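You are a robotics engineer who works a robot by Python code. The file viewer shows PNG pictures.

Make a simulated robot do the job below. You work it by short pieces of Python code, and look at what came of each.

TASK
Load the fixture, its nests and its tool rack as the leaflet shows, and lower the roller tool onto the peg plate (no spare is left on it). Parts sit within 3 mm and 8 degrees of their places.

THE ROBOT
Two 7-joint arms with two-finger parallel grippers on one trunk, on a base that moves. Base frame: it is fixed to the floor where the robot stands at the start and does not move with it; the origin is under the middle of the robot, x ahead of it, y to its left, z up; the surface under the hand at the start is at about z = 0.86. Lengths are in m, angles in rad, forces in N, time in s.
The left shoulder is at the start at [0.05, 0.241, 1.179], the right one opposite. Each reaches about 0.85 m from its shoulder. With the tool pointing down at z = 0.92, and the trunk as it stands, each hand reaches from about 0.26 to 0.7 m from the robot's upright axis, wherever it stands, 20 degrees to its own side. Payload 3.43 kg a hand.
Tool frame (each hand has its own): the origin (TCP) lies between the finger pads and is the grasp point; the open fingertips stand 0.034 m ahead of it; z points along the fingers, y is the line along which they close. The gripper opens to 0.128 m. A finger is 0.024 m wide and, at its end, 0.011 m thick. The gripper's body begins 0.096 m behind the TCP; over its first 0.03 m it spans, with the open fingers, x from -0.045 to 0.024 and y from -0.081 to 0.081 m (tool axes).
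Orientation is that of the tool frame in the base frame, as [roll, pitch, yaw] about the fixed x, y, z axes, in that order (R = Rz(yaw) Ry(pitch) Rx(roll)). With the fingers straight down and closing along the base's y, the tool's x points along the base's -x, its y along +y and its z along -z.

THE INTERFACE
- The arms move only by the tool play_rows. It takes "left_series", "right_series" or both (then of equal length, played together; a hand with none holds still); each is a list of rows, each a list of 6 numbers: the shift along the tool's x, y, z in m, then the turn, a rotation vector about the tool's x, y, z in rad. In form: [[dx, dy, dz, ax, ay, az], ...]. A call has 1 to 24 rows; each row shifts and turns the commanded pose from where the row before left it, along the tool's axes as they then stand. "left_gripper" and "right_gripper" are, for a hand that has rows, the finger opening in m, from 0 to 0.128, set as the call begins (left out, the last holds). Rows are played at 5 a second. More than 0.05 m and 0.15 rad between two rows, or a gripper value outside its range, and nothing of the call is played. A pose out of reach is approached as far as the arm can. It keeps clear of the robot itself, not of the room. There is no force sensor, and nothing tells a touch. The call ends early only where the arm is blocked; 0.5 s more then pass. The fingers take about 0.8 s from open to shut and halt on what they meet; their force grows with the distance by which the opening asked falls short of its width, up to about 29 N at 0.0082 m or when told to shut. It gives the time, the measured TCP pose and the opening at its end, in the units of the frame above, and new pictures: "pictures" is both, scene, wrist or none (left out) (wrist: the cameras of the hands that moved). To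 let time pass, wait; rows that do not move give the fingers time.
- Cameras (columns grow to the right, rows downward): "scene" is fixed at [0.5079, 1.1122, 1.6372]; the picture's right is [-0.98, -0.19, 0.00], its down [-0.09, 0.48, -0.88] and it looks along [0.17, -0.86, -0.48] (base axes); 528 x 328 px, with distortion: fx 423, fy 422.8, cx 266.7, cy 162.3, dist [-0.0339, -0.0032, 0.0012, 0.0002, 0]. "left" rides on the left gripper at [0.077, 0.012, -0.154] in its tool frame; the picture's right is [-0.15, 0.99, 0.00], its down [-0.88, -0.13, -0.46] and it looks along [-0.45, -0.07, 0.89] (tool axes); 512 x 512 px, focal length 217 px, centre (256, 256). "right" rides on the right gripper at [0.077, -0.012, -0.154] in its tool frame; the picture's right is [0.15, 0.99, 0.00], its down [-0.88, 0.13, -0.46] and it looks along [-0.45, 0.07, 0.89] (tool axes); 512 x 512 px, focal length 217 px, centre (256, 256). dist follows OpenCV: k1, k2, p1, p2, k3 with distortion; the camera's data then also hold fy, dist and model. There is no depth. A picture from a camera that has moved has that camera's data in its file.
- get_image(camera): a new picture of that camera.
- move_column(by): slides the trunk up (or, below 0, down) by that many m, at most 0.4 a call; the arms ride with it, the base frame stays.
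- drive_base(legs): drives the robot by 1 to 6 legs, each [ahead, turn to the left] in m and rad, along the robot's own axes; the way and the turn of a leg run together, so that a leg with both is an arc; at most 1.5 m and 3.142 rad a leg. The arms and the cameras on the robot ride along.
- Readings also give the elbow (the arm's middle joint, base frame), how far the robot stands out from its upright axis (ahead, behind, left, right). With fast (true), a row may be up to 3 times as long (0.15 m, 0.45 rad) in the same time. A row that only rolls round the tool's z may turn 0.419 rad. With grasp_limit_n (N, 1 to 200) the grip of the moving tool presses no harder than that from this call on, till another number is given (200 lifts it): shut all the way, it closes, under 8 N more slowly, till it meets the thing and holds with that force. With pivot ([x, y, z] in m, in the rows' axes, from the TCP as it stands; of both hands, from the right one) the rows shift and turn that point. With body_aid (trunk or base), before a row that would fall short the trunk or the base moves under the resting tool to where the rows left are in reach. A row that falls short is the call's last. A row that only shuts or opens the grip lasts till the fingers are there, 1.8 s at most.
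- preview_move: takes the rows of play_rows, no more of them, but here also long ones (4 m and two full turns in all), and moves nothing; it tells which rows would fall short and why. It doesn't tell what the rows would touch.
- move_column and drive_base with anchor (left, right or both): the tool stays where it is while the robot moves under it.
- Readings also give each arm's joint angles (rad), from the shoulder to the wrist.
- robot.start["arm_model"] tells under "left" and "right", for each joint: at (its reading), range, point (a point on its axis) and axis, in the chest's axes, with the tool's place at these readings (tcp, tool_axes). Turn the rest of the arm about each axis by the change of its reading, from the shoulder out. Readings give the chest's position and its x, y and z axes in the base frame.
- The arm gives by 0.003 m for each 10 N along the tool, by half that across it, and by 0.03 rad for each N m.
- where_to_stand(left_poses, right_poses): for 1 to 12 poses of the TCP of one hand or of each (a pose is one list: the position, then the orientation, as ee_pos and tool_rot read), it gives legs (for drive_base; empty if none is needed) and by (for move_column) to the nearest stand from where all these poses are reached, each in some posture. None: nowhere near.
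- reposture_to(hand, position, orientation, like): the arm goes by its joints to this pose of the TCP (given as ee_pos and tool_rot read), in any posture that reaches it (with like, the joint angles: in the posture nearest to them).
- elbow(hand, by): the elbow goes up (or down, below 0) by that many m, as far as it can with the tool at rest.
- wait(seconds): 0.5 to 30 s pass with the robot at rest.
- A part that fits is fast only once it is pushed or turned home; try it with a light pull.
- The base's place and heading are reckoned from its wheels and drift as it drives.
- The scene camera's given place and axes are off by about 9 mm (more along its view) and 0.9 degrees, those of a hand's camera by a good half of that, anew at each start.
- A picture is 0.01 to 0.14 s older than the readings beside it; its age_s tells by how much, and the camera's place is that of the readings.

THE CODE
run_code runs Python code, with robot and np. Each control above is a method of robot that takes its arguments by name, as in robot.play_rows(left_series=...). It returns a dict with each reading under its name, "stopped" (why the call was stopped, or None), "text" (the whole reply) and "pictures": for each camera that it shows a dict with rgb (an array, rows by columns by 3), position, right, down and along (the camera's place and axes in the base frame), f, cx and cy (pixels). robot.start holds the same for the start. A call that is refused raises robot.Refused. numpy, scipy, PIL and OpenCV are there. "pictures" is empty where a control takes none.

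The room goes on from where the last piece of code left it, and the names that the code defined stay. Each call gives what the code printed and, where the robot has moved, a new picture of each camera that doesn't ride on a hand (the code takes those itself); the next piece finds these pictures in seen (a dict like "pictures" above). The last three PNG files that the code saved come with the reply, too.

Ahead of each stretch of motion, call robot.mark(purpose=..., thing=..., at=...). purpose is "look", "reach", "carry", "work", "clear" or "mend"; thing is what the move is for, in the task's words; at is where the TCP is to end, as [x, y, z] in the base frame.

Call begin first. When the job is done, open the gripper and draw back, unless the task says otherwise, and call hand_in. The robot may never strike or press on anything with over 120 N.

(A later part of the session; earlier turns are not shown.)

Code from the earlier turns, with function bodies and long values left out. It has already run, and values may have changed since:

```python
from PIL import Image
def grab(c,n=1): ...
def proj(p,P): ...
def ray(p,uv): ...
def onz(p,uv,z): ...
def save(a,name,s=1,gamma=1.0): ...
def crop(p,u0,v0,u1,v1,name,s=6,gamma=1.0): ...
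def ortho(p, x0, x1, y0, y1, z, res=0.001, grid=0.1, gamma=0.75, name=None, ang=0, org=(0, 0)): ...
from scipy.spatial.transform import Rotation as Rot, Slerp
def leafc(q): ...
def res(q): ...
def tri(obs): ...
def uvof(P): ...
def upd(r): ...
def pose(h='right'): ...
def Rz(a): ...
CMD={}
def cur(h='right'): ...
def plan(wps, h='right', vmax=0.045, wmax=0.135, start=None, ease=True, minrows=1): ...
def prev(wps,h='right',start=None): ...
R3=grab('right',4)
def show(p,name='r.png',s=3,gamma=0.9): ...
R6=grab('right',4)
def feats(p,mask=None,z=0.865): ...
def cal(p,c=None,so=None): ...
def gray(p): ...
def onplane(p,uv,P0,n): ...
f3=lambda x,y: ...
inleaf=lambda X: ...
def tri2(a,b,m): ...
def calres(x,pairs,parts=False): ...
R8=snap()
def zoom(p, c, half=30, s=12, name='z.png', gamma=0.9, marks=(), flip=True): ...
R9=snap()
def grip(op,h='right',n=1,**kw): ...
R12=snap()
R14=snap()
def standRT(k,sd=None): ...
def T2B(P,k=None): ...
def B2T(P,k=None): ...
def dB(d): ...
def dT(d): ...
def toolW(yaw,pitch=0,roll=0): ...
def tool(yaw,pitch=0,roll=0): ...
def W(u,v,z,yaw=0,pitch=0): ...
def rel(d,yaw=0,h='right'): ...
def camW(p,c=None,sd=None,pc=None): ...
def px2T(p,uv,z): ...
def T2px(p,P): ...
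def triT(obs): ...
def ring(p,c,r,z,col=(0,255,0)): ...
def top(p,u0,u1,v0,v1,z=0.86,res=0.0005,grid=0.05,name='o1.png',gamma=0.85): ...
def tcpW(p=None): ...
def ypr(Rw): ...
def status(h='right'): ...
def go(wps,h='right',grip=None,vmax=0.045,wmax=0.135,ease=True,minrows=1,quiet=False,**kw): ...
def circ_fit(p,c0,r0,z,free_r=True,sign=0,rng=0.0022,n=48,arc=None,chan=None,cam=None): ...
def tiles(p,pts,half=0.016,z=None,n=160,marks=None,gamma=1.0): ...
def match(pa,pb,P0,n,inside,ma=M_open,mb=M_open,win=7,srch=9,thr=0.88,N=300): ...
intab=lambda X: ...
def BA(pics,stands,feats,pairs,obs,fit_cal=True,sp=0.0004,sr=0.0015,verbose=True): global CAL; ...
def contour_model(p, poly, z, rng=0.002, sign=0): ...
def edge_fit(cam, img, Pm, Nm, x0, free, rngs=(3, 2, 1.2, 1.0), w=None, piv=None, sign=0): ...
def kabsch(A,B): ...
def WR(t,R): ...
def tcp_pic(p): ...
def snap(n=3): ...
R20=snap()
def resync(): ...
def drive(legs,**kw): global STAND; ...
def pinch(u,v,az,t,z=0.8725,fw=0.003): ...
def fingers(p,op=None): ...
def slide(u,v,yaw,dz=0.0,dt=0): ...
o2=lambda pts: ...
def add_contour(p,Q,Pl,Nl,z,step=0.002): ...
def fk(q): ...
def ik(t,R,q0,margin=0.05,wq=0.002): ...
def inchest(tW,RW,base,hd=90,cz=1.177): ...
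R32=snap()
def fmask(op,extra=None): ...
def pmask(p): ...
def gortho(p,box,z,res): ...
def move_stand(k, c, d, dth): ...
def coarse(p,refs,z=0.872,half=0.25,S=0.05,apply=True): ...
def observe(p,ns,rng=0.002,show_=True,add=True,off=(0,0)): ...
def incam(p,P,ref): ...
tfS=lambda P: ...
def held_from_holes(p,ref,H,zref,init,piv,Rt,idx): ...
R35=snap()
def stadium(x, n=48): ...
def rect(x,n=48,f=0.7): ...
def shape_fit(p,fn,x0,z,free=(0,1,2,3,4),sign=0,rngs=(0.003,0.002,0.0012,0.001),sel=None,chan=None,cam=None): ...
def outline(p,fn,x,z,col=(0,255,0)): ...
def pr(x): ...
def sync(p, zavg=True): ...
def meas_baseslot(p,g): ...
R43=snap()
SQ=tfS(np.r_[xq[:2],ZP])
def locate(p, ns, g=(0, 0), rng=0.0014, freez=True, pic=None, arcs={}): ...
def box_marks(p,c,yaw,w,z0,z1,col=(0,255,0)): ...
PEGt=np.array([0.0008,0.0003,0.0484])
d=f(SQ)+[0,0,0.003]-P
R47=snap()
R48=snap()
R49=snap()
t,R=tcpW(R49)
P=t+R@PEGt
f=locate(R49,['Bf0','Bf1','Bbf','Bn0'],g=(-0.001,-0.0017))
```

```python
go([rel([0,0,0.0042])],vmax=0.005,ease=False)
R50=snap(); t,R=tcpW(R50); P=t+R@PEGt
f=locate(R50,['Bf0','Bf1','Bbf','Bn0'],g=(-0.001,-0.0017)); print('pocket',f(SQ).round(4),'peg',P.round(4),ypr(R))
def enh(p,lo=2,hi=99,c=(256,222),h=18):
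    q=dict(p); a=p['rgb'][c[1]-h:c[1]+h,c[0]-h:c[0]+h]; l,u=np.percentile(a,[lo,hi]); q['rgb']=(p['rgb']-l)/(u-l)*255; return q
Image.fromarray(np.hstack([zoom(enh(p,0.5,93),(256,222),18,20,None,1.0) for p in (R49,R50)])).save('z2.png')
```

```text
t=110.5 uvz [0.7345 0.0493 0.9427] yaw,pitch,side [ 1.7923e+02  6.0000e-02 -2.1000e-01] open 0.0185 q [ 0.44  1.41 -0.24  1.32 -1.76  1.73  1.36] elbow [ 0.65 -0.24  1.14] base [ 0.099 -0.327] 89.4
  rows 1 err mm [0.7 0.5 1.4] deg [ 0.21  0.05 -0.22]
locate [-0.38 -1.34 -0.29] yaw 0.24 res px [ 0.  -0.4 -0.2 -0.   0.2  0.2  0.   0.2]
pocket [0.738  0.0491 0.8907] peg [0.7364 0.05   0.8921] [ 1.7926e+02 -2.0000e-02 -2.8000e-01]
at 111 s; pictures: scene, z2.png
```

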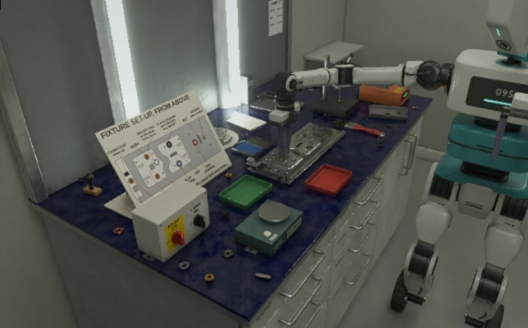

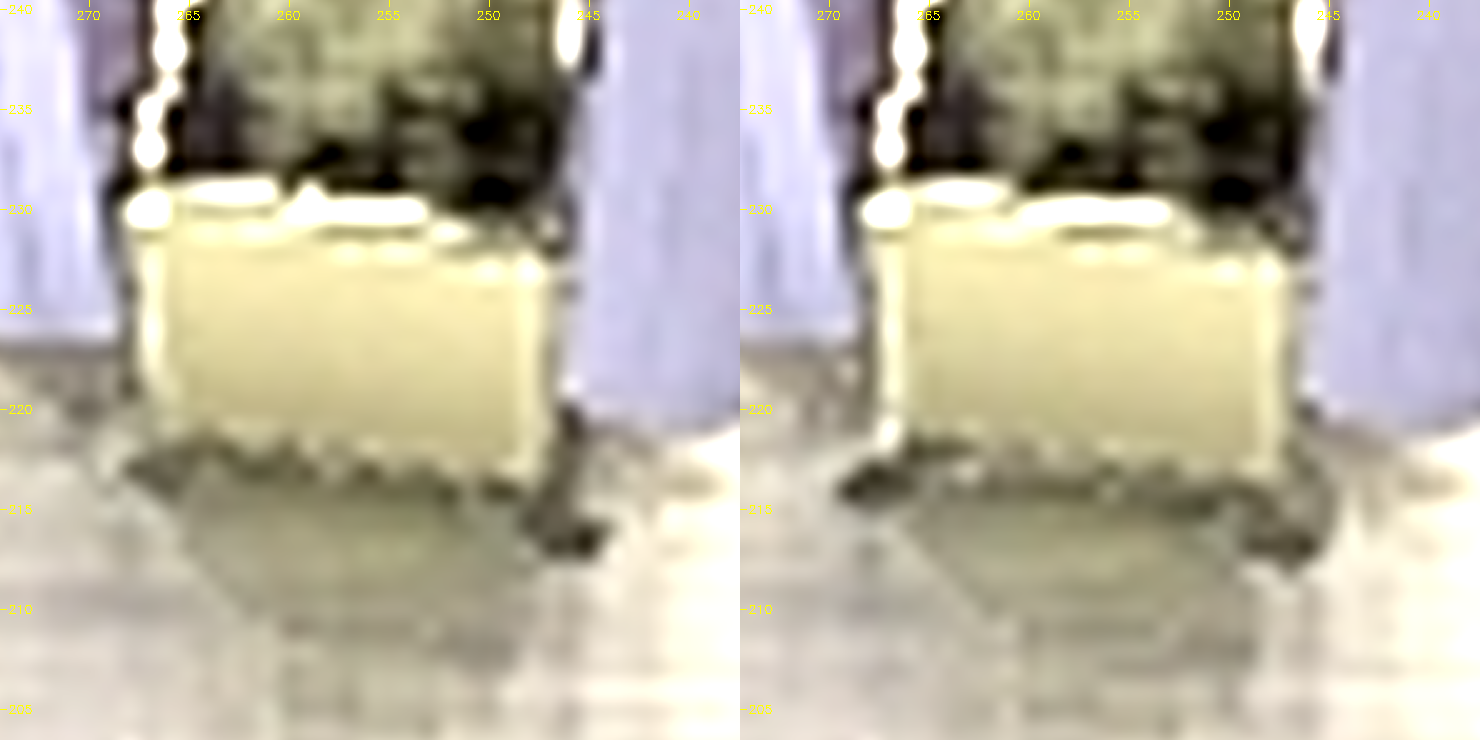

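```python
PEGt=np.array([0.0012,0.0008,0.0488])
go([rel([0.0012,-0.0005,0]),rel([0.0012,-0.0005,-0.0028])],vmax=0.0014,ease=False)
R51=snap(); t,R=tcpW(R51); P=t+R@PEGt
f=locate(R51,['Bf0','Bf1','Bbf','Bn0'],g=(-0.001,-0.0017)); print('pocket',f(SQ).round(4),'peg',P.round(4),ypr(R))
Image.fromarray(np.hstack([zoom(enh(p,0.5,93),(256,222),18,20,None,1.0) for p in (R50,R51)])).save('z2.png')
```

```text
t=111.4 uvz [0.7355 0.0491 0.9411] yaw,pitch,side [ 1.7929e+02 -6.0000e-02 -2.1000e-01] open 0.0185 q [ 0.42  1.42 -0.24  1.32 -1.75  1.71  1.36] elbow [ 0.65 -0.24  1.14] base [ 0.099 -0.327] 89.4
  rows 3 err mm [0.5 0.8 2.6] deg [ 0.21 -0.06 -0.16]
locate [-1.49 -2.47 -1.13] yaw 0.47 res px [-0.1 -0.3  0.1  0.7 -0.2 -0.1  0.2  0.1]
pocket [0.737  0.0479 0.8899] peg [0.7366 0.0466 0.8914] [ 1.7927e+02 -4.0000e-02 -3.4000e-01]
at 111 s; pictures: scene, z2.png
```

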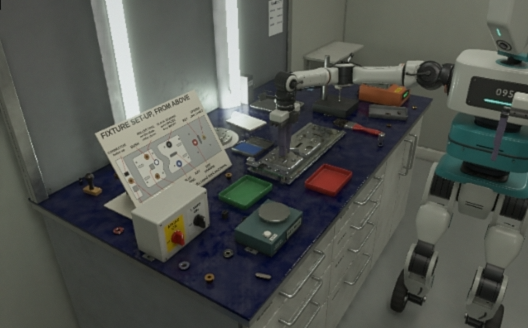

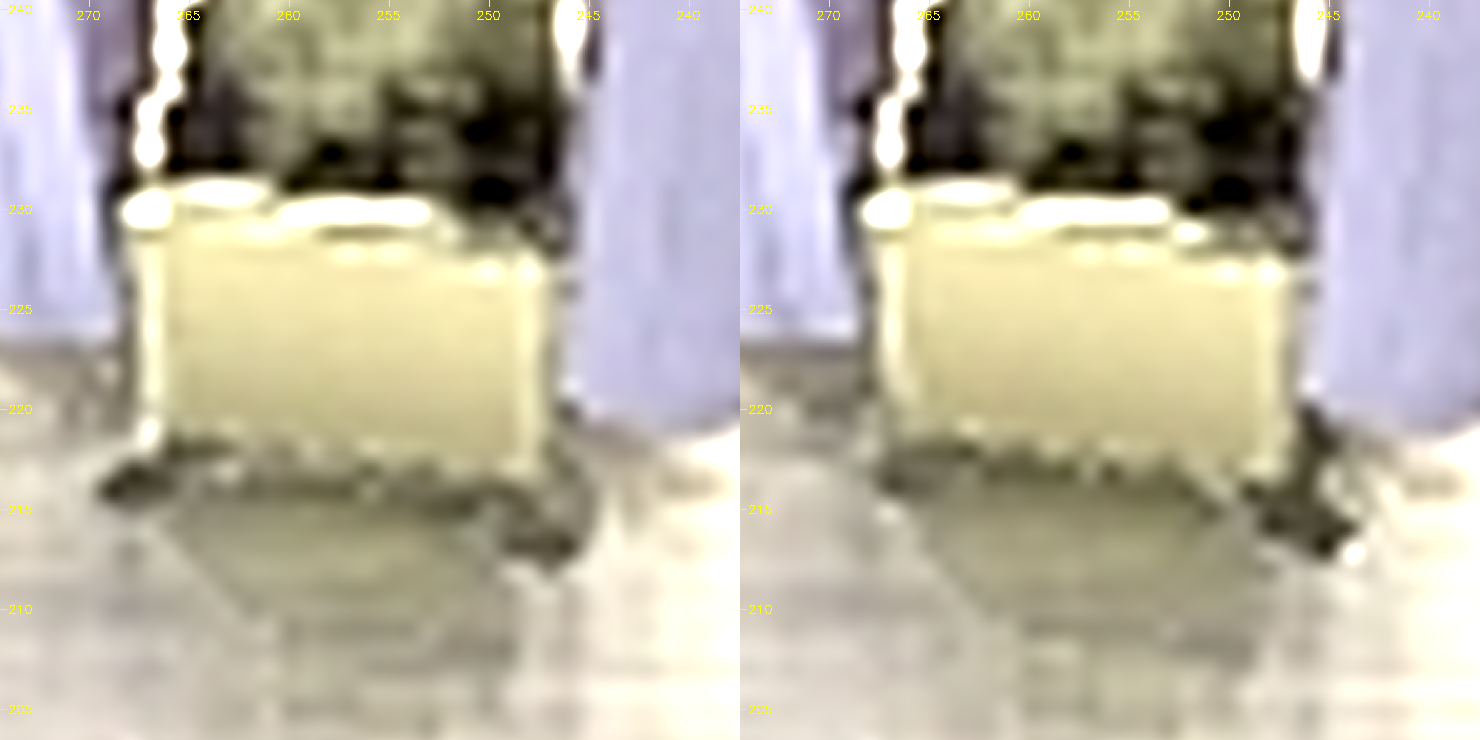

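```python
def play_path(ds,h='right',grip_=None,yaws=None):
    # small offsets (bench axes) from the present command, one row each
    p0,R0=cur(h); rows=[];p,R=p0,R0
    for i,d in enumerate(ds):
        a=p0+dB(d); b=R0 if yaws is None else Rz(np.radians(yaws[i]))@R0
        rows.append([float(x) for x in np.r_[R.T@(a-p),Rot.from_matrix(R.T@b).as_rotvec()]]); p,R=a,b
    kw={} if grip_ is None else {h+'_gripper':grip_}
    r=upd(robot.play_rows(**{h+'_series':rows},**kw)); CMD[h]=(p,R); status(h); print('  err mm',(dT(pose(h)[0]-p)*1000).round(1)); return r
play_path([[0.0003,0.0005,0],[0.0005,0.001,0],[0.0005,0.0014,0],[0.0005,0.0018,0]])
R52=snap(); t,R=tcpW(R52); P=t+R@PEGt
f=locate(R52,['Bf0','Bf1','Bbf','Bn0'],g=(-0.001,-0.0017)); print('pocket',f(SQ).round(4),'peg',P.round(4),ypr(R))
Image.fromarray(np.hstack([zoom(enh(p,0.5,93),(256,222),18,20,None,1.0) for p in (R51,R52)])).save('z2.png')
```

```text
t=112.2 uvz [0.7352 0.0508 0.9409] yaw,pitch,side [ 1.7918e+02  6.0000e-02 -9.0000e-02] open 0.0185 q [ 0.45  1.4  -0.24  1.31 -1.77  1.73  1.36] elbow [ 0.65 -0.23  1.13] base [ 0.099 -0.327] 89.4
  err mm [-0.4  0.7  2.4]
locate [-0.32 -2.26 -0.8 ] yaw 0.37 res px [ 0.1 -0.1 -0.2 -0.   0.2  0.  -0.1  0.4]
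pocket [0.7381 0.0482 0.8902] peg [0.7384 0.0478 0.8907] [ 1.7928e+02 -9.0000e-02 -1.4000e-01]
at 112 s; pictures: scene, z2.png
```

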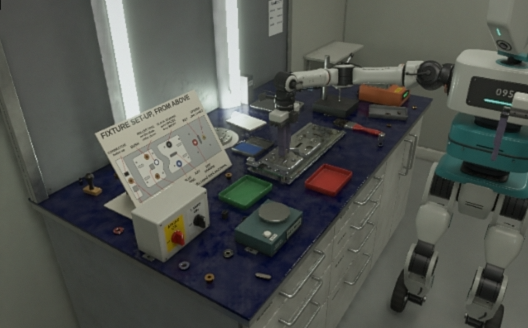

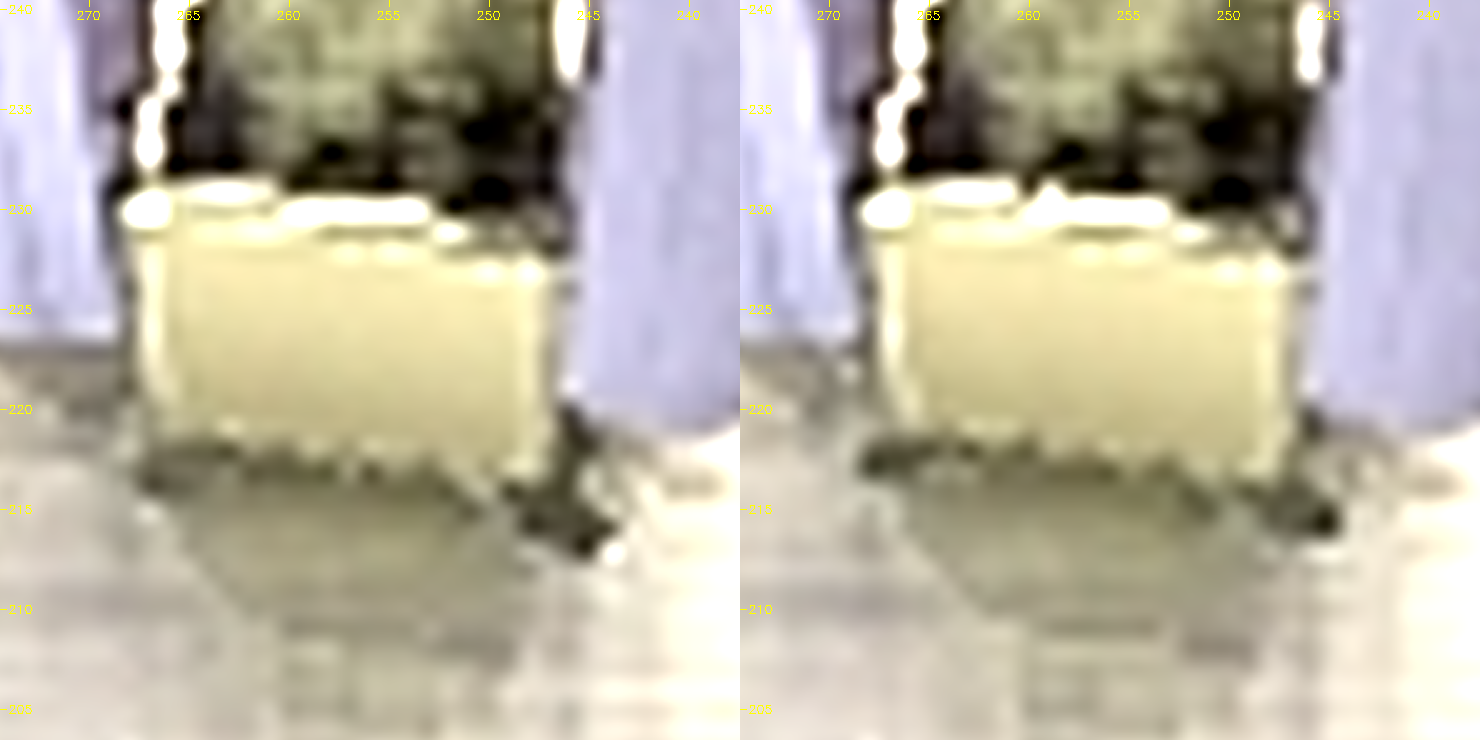

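```python
ds=[[-0.0002+0.0009*np.cos(a)*k,0.0003+0.0009*np.sin(a)*k,-0.0003*i] for i,(a,k) in enumerate(zip(np.radians([60,110,160,210,260,320,20,90,180,0]),[1,1,1,1,1,1,1,0.8,0.5,0]))]
play_path(ds)
R53=snap(); t,R=tcpW(R53); P=t+R@PEGt
f=locate(R53,['Bf0','Bf1','Bbf','Bn0'],g=(-0.001,-0.0017)); print('pocket',f(SQ).round(4),'peg',P.round(4),ypr(R))
Image.fromarray(np.hstack([zoom(enh(p,0.5,93),(256,222),18,20,None,1.0) for p in (R52,R53)])).save('z2.png')
```

```text
t=114.3 uvz [0.7366 0.0516 0.9403] yaw,pitch,side [ 1.7912e+02 -2.9000e-01 -1.5000e-01] open 0.0185 q [ 0.45  1.4  -0.25  1.31 -1.78  1.73  1.36] elbow [ 0.65 -0.23  1.13] base [ 0.1   -0.327] 89.4
  err mm [1.2 1.2 4.5]
locate [-0.54 -2.22 -0.14] yaw 0.38 res px [ 0.1 -0.3 -0.4  0.1  0.2 -0.1  0.   0.3]
pocket [0.7379 0.0482 0.8909] peg [0.7386 0.049  0.8915] [179.17  -0.28  -0.21]
at 114 s; pictures: scene, z2.png
```

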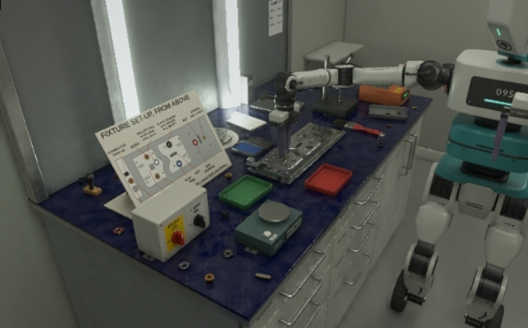

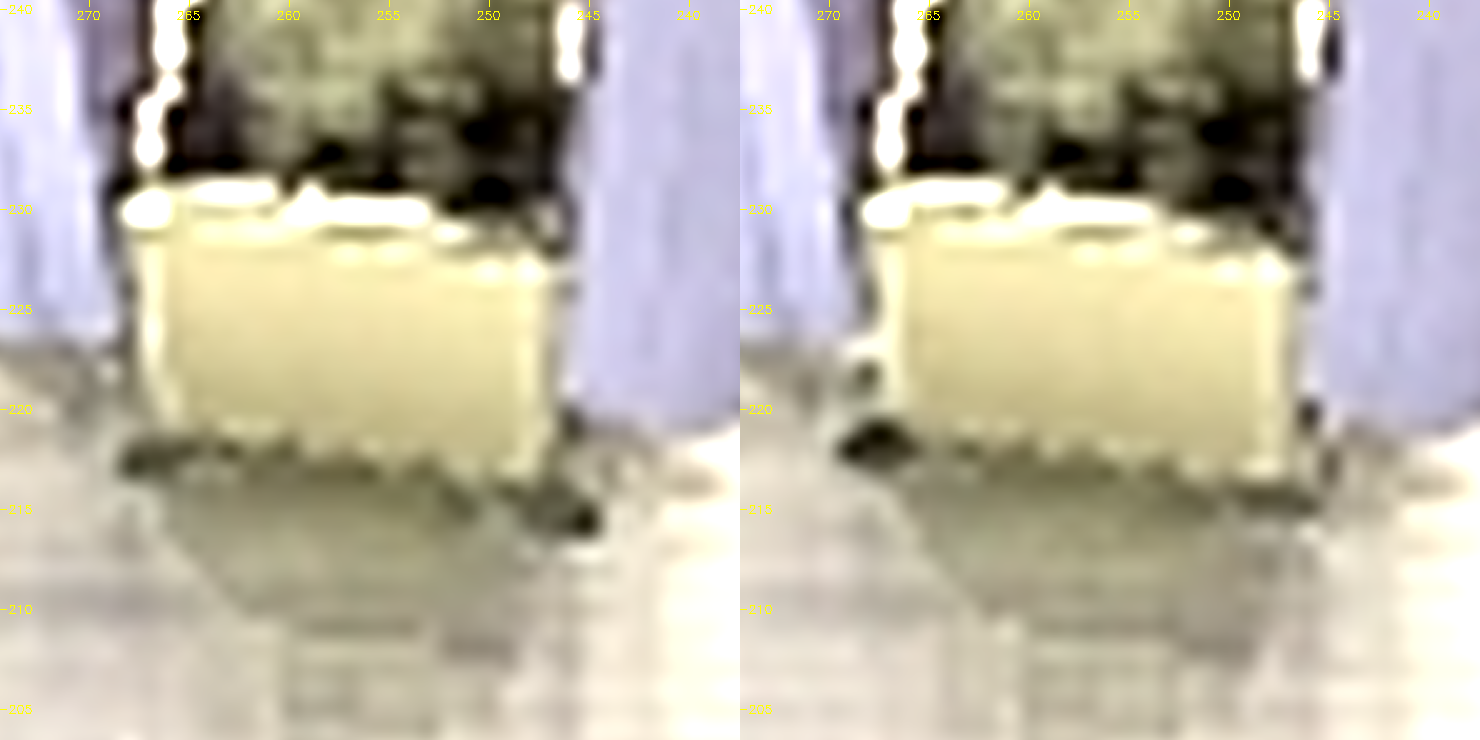

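```python
def enh2(p,c,h):
    q=dict(p); u,v=int(c[0]),int(c[1]); a=p['rgb'][max(v-h,0):v+h,max(u-h,0):u+h]; l,u_=np.percentile(a,[0.5,99]); q['rgb']=(p['rgb']-l)/(u_-l)*255; return q
ims=[]
for p,c in [(R9,(259,190)),(R8,(262,175)),(R12,(259,190)),(R35,(292,20)),(R32,T2px(R32,SQ)),(R43,T2px(R43,SQ))]:
    ims.append(zoom(enh2(p,c,20),c,24,11,None,1.0))
Image.fromarray(np.vstack([np.hstack(ims[:3]),np.hstack(ims[3:])])).save('z.png')
for p in (R9,R35,R32,R43): print(p['id'],camW(p)['position'].round(3))
```

```text
9 [ 0.854 -0.708  1.062]
35 [ 0.724 -0.045  1.091]
32 [ 0.604 -0.125  1.313]
43 [ 0.775 -0.194  1.127]
at 114 s; pictures: z.png
```

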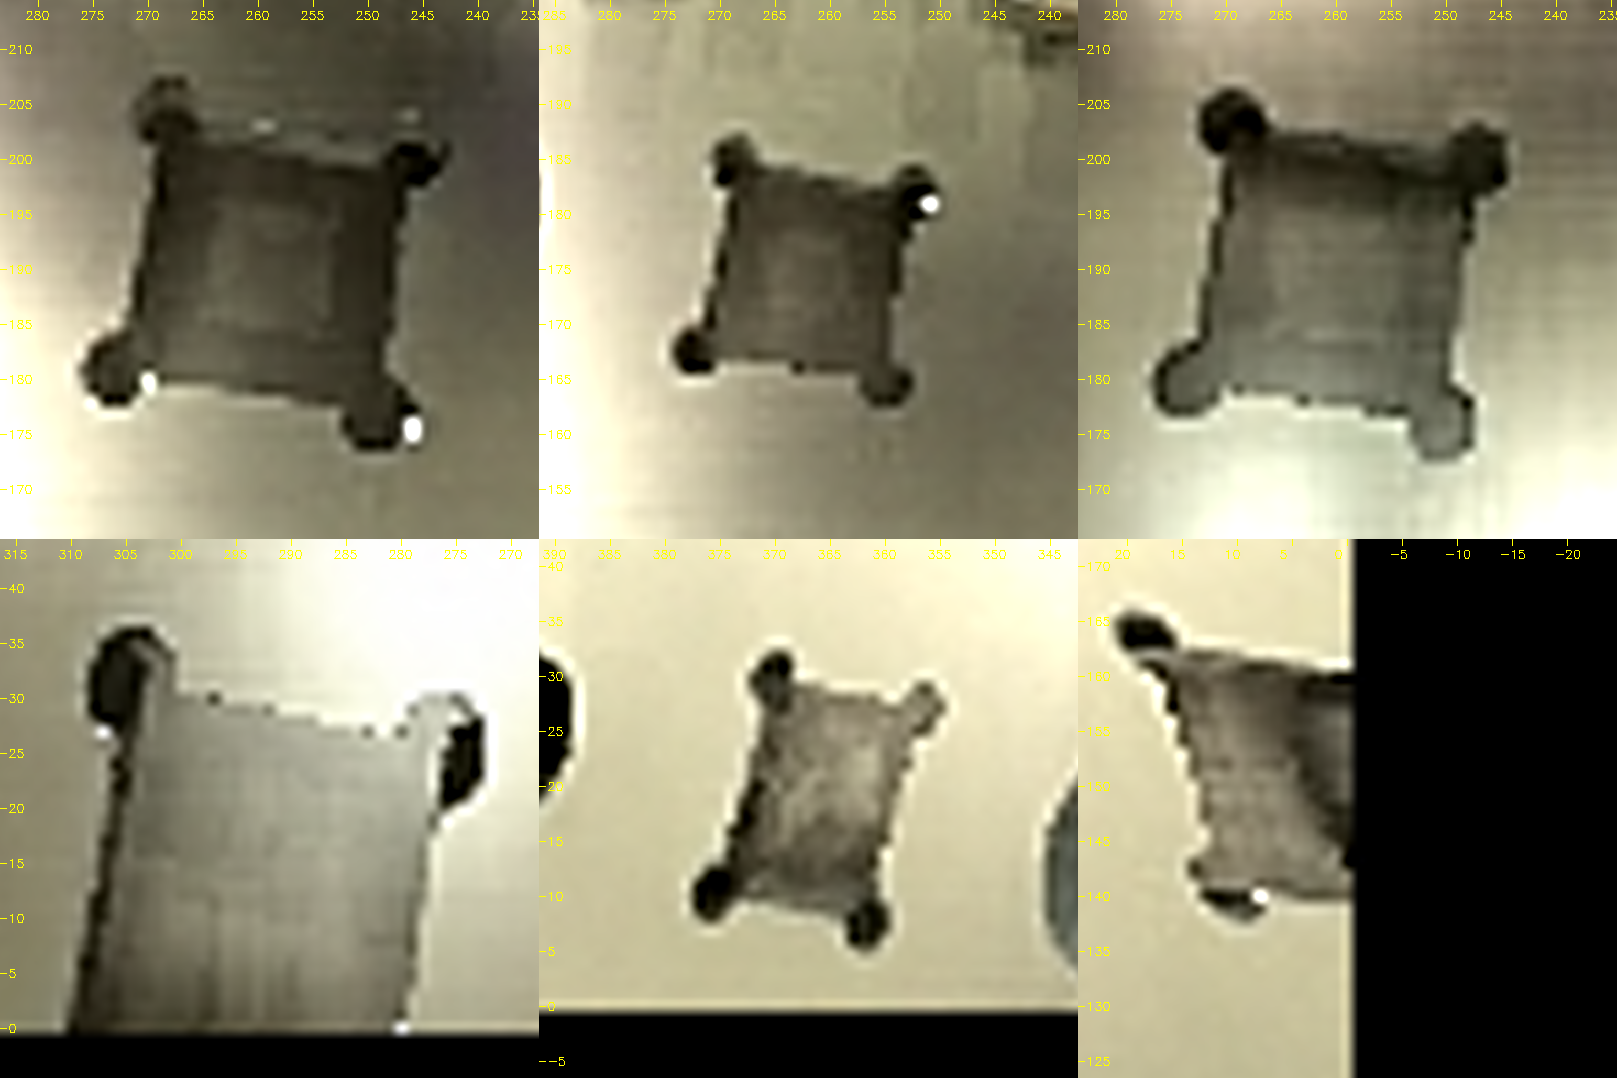

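```python
robot.mark(purpose='work',thing='square peg',at=T2B([0.738,0.0506,0.932]).tolist())
pc_,Rc_=cur(); pc_=pc_-dB([0.0004,0.0013,-0.005]); Rc_=Rz(np.radians(0.25))@Rc_   # command that would centre the peg on the rim
def cornerpose(p0,R0,bottom_t,corner,off,tilt):
    # tip by 'tilt' deg per axis about the bottom corner (bench-axes offset from the bottom centre), then shift by off
    C=p0+R0@bottom_t+dB([corner[0],corner[1],0]); a=np.radians(tilt)
    Q=Rot.from_rotvec(dB([-np.sign(corner[1])*a,np.sign(corner[0])*a,0])).as_matrix()
    return (C+Q@(p0-C)+dB(off),Q@R0)
def play_poses(ps,h='right',**kw):
    p,R=cur(h); rows=[]
    for a,b in ps:
        rows.append([float(x) for x in np.r_[R.T@(a-p),Rot.from_matrix(R.T@b).as_rotvec()]]); p,R=a,b
    r=upd(robot.play_rows(**{h+'_series':rows},**kw)); CMD[h]=(p,R); status(h); print('  err mm',(dT(pose(h)[0]-p)*1000).round(1)); return r
cp=lambda off,tilt:cornerpose(pc_,Rc_,PEGt,(0.0096,0.0096),np.array(off)/1000,tilt)
play_poses([cp((0.4,1.3,1.5),0),cp((-1,-0.5,2),2),cp((-2,-2,2),4.5),cp((-2,-2,0),4.5),cp((-2,-2,-2.8),4.5)])
R54=snap(); t,R=tcpW(R54); P=t+R@(PEGt+[0.0096,-0.0096,0])
f=locate(R54,['Bf0','Bf1','Bbf','Bn0'],g=(-0.001,-0.0017)); print('corner rel',((P-f(SQ+[0.0096,0.0096,0]))*1000).round(1),ypr(R))
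_=zoom(enh(R54,0.5,93),(256,222),22,18,'z2.png',1.0)
```

```text
t=115.7 uvz [0.7368 0.0549 0.9413] yaw,pitch,side [179.56   4.38   4.26] open 0.0185 q [ 0.72  1.29 -0.39  1.13 -1.87  1.88  1.26] elbow [ 0.64 -0.2   1.12] base [ 0.099 -0.327] 89.4
  err mm [-0.1  3.9  2. ]
locate [-2.01 -2.07  1.14] yaw 0.31 res px [ 0.1 -0.2 -0.4 -0.1  0.1  0.3  0.1  0.1]
corner rel [-1.7 -0.9 -0.6] [179.68   4.29   4.29]
at 116 s; pictures: scene, z2.png
```

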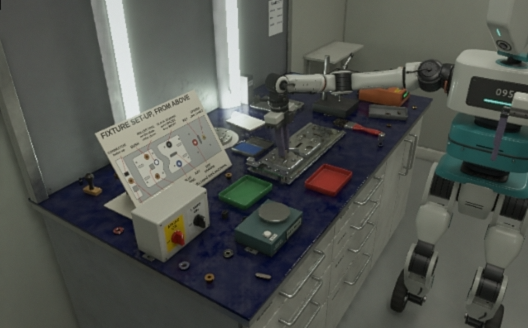

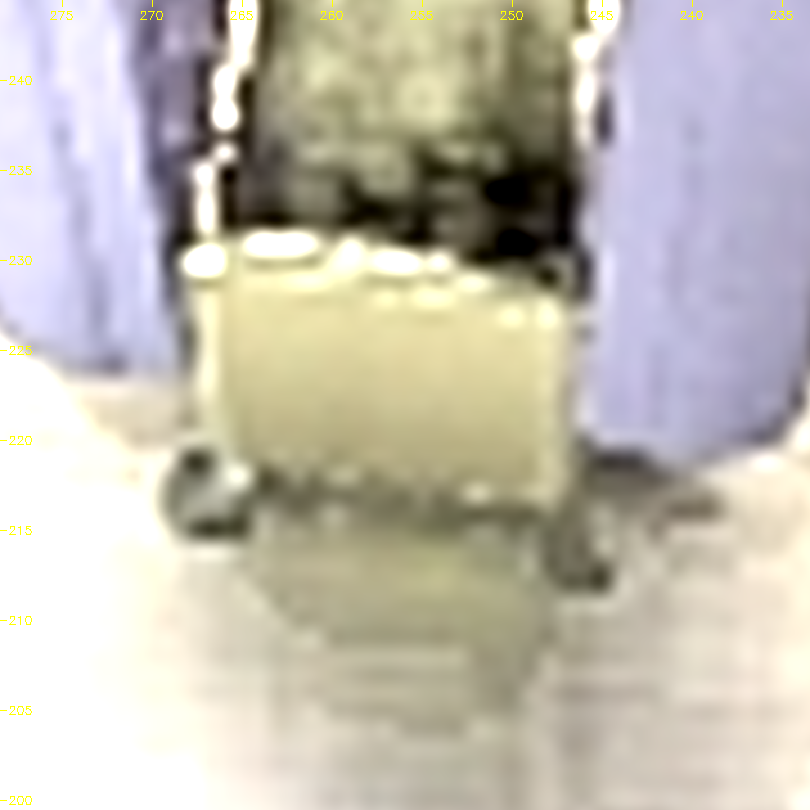

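```python
play_poses([cp((-0.3,-0.8,-2.8),4.5),cp((1.1,0.4,-2.8),4.5),cp((1.1,0.6,-2.8),3),cp((1.1,0.9,-2.8),1.5),cp((1.1,1.2,-3),0),cp((1.0,1.1,-4),0),cp((0.5,0.6,-6.5),0)])
R55=snap(); t,R=tcpW(R55); P=t+R@PEGt
f=locate(R55,['Bf0','Bf1','Bbf','Bn0'],g=(-0.001,-0.0017)); print('rel',((P-f(SQ))*1000).round(1),ypr(R))
_=zoom(enh(R55,0.5,93),(256,222),22,18,'z2.png',1.0)
```

```text
t=117.3 uvz [0.7354 0.0512 0.9356] yaw,pitch,side [ 1.7958e+02 -1.7000e-01 -1.5000e-01] open 0.0185 q [ 0.49  1.43 -0.34  1.31 -1.73  1.68  1.36] elbow [ 0.65 -0.24  1.14] base [ 0.1   -0.327] 89.4
  err mm [-0.   1.5  1.3]
locate [ 0.08 -1.61 -0.43] yaw 0.26 res px [ 0.1 -0.2 -0.3 -0.1  0.2  0.1 -0.   0.3]
rel [-0.1  0.2 -5.2] [179.55  -0.22  -0.18]
at 117 s; pictures: scene, z2.png
```

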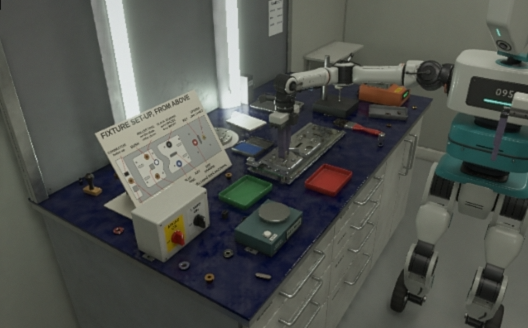

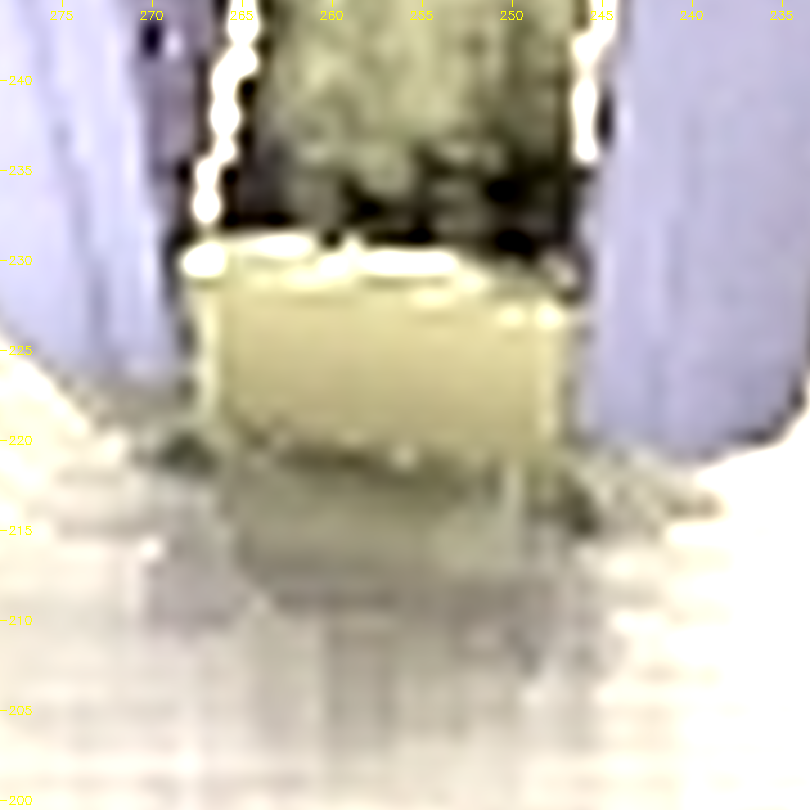

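```python
play_poses([cp((0.3,0.3,-9),0),cp((0.2,0.2,-12),0)])
R56=snap(); t,R=tcpW(R56); P=t+R@PEGt
f=locate(R56,['Bf0','Bf1','Bbf','Bn0'],g=(-0.001,-0.0017)); print('rel',((P-f(SQ))*1000).round(1),ypr(R))
```

```text
t=118.1 uvz [0.7355 0.051  0.9324] yaw,pitch,side [ 1.7941e+02 -1.1000e-01 -3.2000e-01] open 0.0185 q [ 0.47  1.44 -0.34  1.31 -1.72  1.67  1.36] elbow [ 0.65 -0.24  1.14] base [ 0.099 -0.327] 89.4
  err mm [0.3 1.7 3.6]
locate [-0.65 -2.62  0.37] yaw 0.34 res px [ 0.  -0.2 -0.2  0.   0.1  0.1  0.1  0.1]
rel [-0.1  0.2 -8.1] [179.58  -0.21  -0.29]
at 118 s; pictures: scene
```

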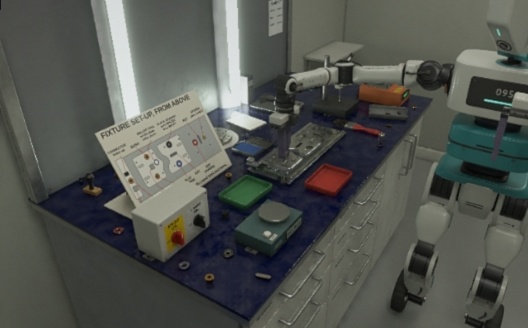

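```python
robot.mark(purpose='clear',thing='square peg',at=T2B([0.76,-0.02,1.02]).tolist())
go([rel([0,0,0.003])],grip=0.03,minrows=3,ease=False,quiet=True)
go([rel([0,0,0.03]),W(0.78,-0.03,1.01,-165,-8)],grip=0.03)
R57=snap(); show(R57,s=2)
Xs,e=triT([(R14,f3(1328,857)),(R20,(511-937/2,511-743/2)),(R6,f3(281,1152))]); print(Xs.round(4),e)
Image.fromarray(np.hstack([zoom(p,T2px(p,Xs-[0,0,0.01]),17,11,None,0.6) for p in (R3,R14,R20,R6)])).save('z.png')
```

```text
t=120.8 uvz [ 0.7812 -0.0289  1.0097] yaw,pitch,side [-165.42   -7.85   -0.32] open 0.0304 q [ 0.54  1.95 -0.71  1.5  -1.35  1.39  1.01] elbow [ 0.64 -0.32  1.27] base [ 0.099 -0.327] 89.4
  rows 5 err mm [ 1.2  1.1 -0.3] deg [ 0.27  0.23 -0.42]
[0.9705 0.1072 0.8974] [array([ 0.4, -0.2]), array([-0.8, -0.2]), array([ 0.1, -0.1])]
at 121 s; pictures: scene, r.png, z.png
```

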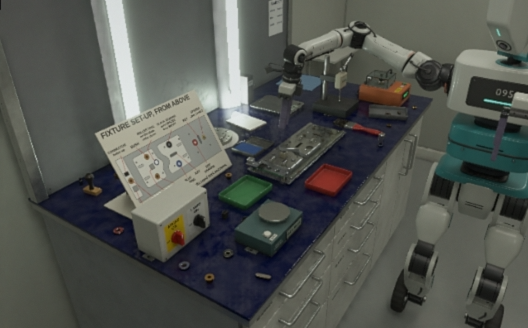

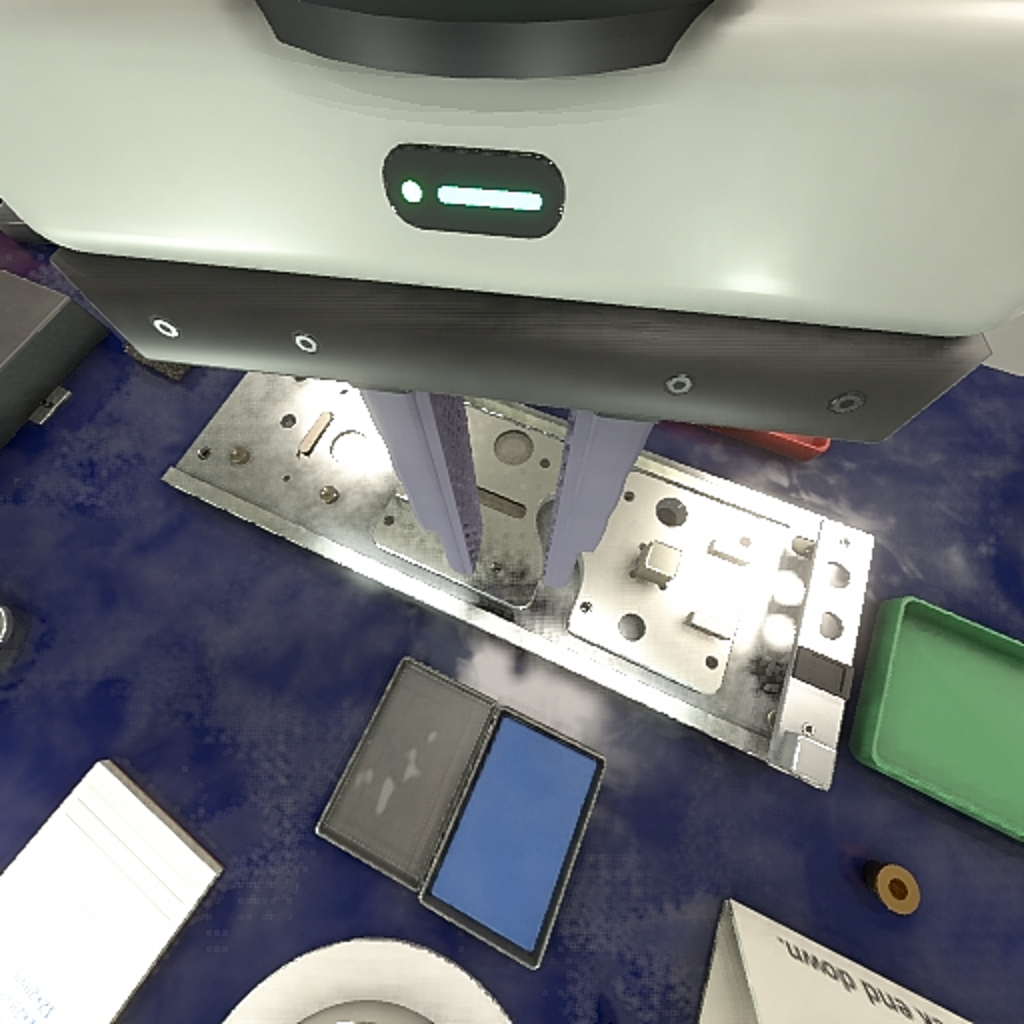

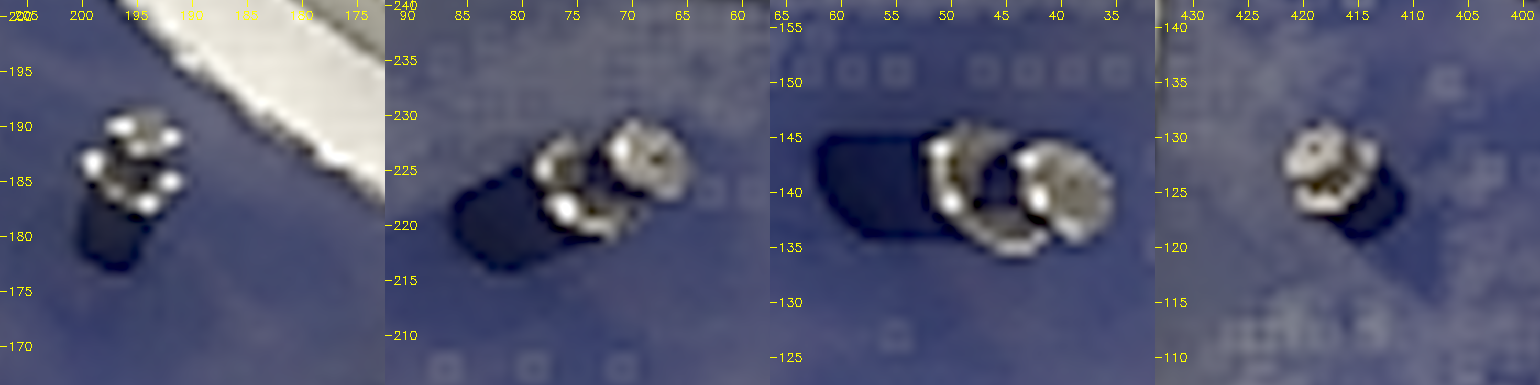

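```python
sync(R57)
wp=[pinch(0.955,0.098,31,35,0.915,-0.003)]
prev(wp+[pinch(0.9705,0.107,31,35,0.871,-0.003)])
robot.mark(purpose='reach',thing='shaft',at=pinch(0.9705,0.107,31,35,0.871,-0.003)[0].tolist())
go(wp,grip=0.035,vmax=0.04)
R58=snap(); t,R=tcpW(R58); print(t.round(4),ypr(R),camW(R58)['position'].round(3))
_=zoom(R58,T2px(R58,[0.9705,0.107,0.88]),30,16,'z.png',0.6)
show(R58,s=2)
```

```text
8 every row is in reach
t=122.5 uvz [0.9424 0.0907 0.9505] yaw,pitch,side [-1.4876e+02 -3.4840e+01  3.0000e-02] open 0.0354 q [ 0.64  1.36 -0.43  0.9  -2.12  1.09  0.5 ] elbow [ 0.65 -0.22  1.13] base [ 0.099 -0.327] 89.4
  rows 7 err mm [-1.8 -0.8  0.8] deg [-0.11  0.13  0.24]
[0.9442 0.089  0.9493] [-1.488e+02 -3.485e+01  3.000e-02] [0.915 0.084 1.117]
at 123 s; pictures: scene, z.png, r.png
```

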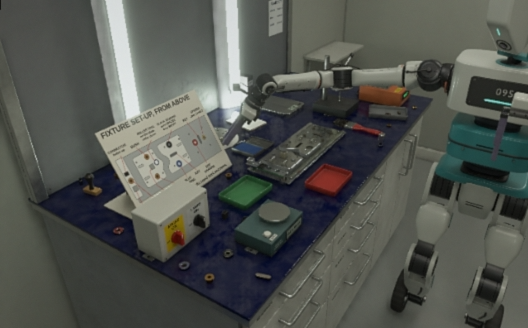

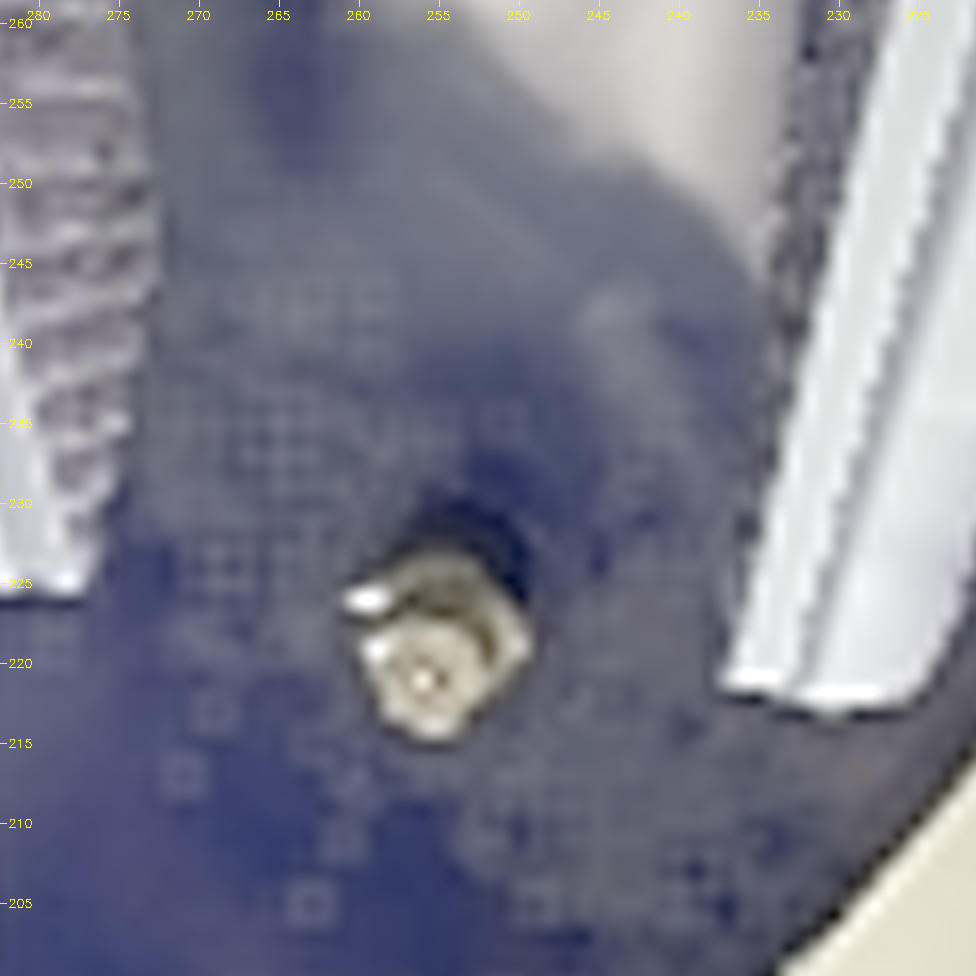

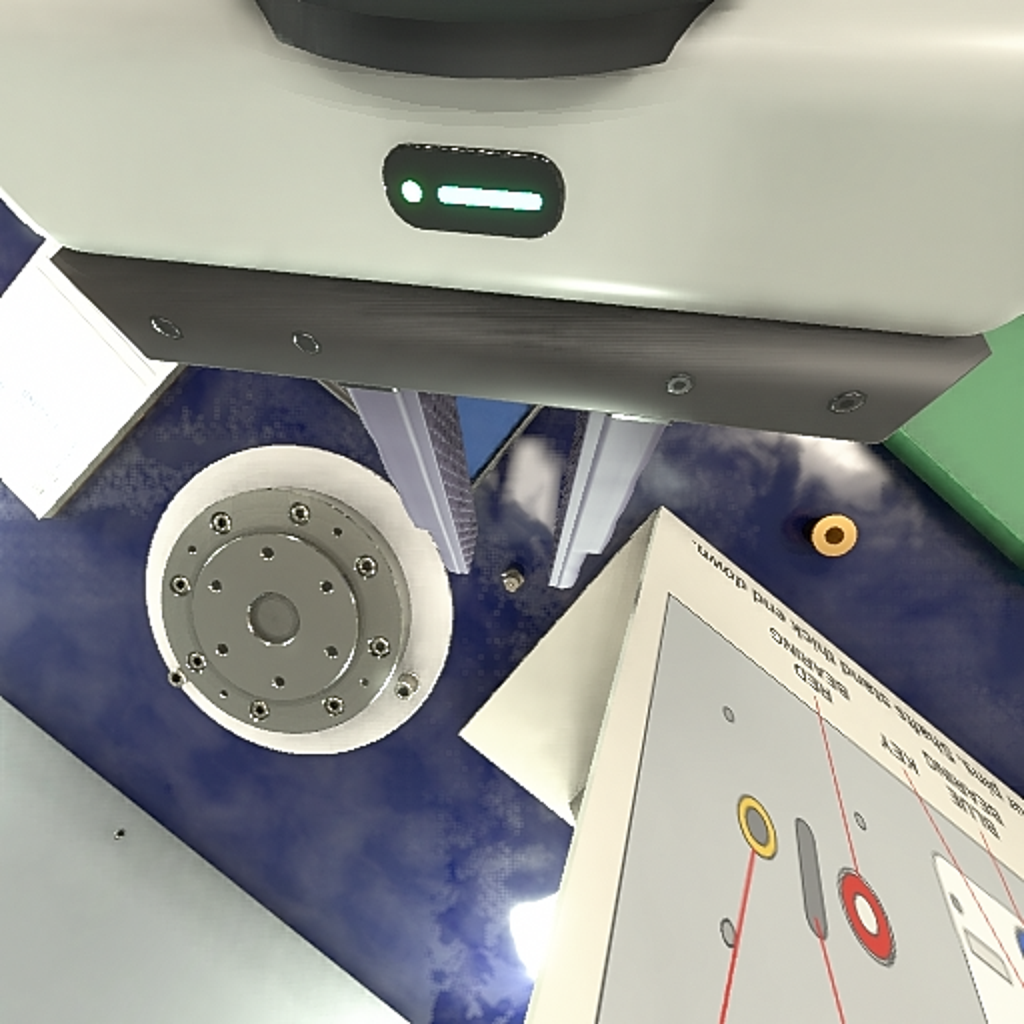

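```python
X,e=triT([(R58,(255.8,219.2)),(R14,(68.2,226)),(R20,(38.8,139.8))]); print('top',X.round(4),e)
X2,e=triT([(R58,(254.7,221.7)),(R14,(74,223.8)),(R20,(45.5,140.2))]); print('shoulder',X2.round(4),e)
print([px2T(R58,(255.8,219.2),z).round(4) for z in(0.893,0.897)],px2T(R58,(254.7,221.7),0.886).round(4),px2T(R58,(253.3,225.3),0.86).round(4))
```

```text
top [0.9818 0.1123 0.8868] [array([-1.1, -0.2]), array([-0.9, -0.6]), array([ 0.2, -0.2])]
shoulder [0.9814 0.1125 0.8778] [array([-1. , -0.2]), array([-1.1, -0.5]), array([ 0.6, -0.2])]
[array([0.9806, 0.1105, 0.893 ]), array([0.9794, 0.11  , 0.897 ])] [0.9797 0.1105 0.886 ] [0.9823 0.1119 0.86  ]
at 123 s; pictures: none, as the robot has not moved
```

```python
def cyl_marks(p,c,spec,col=(0,255,0)): return [ring(p,c,r,z,col) for r,z in spec]
SH=[(0.0057,0.86),(0.0057,0.878),(0.004,0.878),(0.004,0.8875)]
Image.fromarray(np.hstack([zoom(p,T2px(p,[0.9815,0.112,0.874]),17,13,None,0.6,cyl_marks(p,(0.9818,0.1123) if p is not R58 else (0.9815,0.1115),SH)) for p in (R14,R20,R58)])).save('z.png')
sync(R58)
go([pinch(0.976,0.108,31,35,0.885,-0.003),pinch(0.9815,0.1115,31,35,0.867,-0.003)],vmax=0.02)
R59=snap(); t,R=tcpW(R59); print('low edge',(t+R@[-0.012,0,0.034]).round(4))
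_=zoom(R59,(256,235),30,14,'z2.png',0.6,cyl_marks(R59,(0.9815,0.1115),SH)+fingers(R59))
```

```text
t=123.9 uvz [0.9694 0.1082 0.9011] yaw,pitch,side [-1.4936e+02 -3.5350e+01  7.0000e-02] open 0.0354 q [ 0.93  1.14 -0.48  0.48 -2.28  0.96  0.28] elbow [ 0.62 -0.16  1.11] base [ 0.099 -0.327] 89.4
  rows 5 err mm [-1.2  3.2 -0.6] deg [ 0.12 -0.34 -0.36]
low edge [0.9779 0.1122 0.8654]
at 124 s; pictures: scene, z.png, z2.png
```

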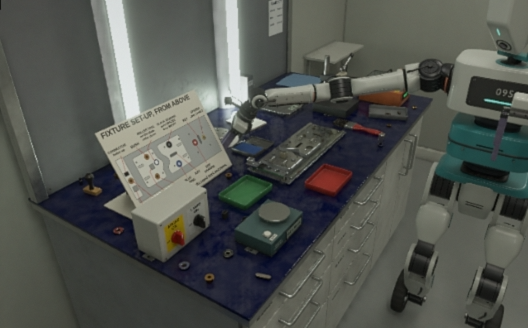

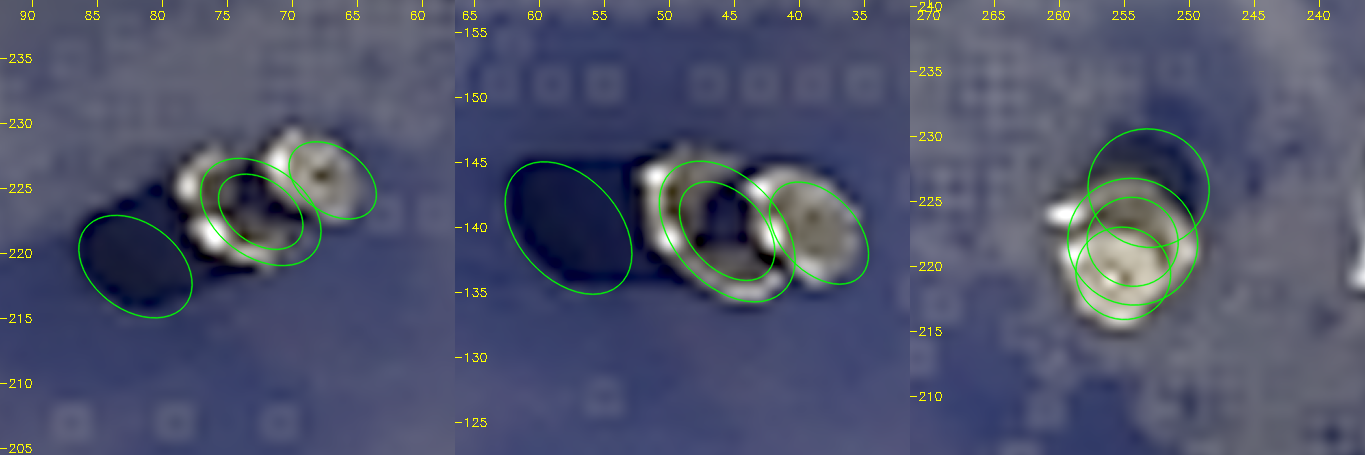

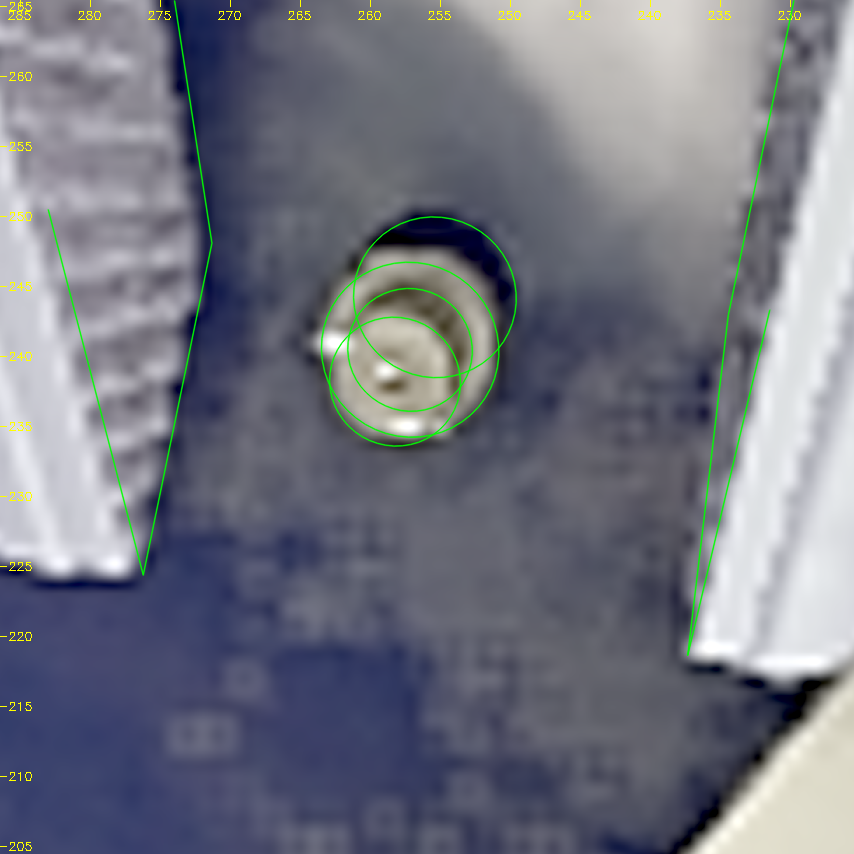

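```python
play_path([[0.0011,-0.0023,0.001]]*2)
grip(0.0)
R60=snap(); t,R=tcpW(R60); print('low edge',(t+R@[-0.012,0,0.034]).round(4),ypr(R))
c,r,e=circ_fit(R60,(0.9812,0.1112),0.004,0.8872,sign=-1,rng=0.0012,arc=(-70,130)); print(c.round(4),r)
SHt=(np.r_[c,0.86]-t)@R; SHa=np.array([0,0,1.])@R; print(SHt.round(4),SHa.round(3))
_=zoom(R60,(256,235),25,16,'z2.png',0.6,cyl_marks(R60,c,SH))
```

```text
t=124.4 uvz [0.9719 0.105  0.9034] yaw,pitch,side [-1.4939e+02 -3.5290e+01  3.0000e-02] open 0.0354 q [ 0.92  1.15 -0.48  0.48 -2.27  0.96  0.28] elbow [ 0.62 -0.16  1.11] base [ 0.099 -0.327] 89.4
  err mm [0.1 2.3 0.7]
opening 0.01 t 125.4
low edge [0.9794 0.1102 0.8688] [-1.4933e+02 -3.5340e+01 -7.0000e-02]
[0.9813 0.1115] 0.004111276230043251
[-0.0152 -0.0001  0.0425] [ 0.578 -0.001 -0.816]
at 125 s; pictures: scene, z2.png
```

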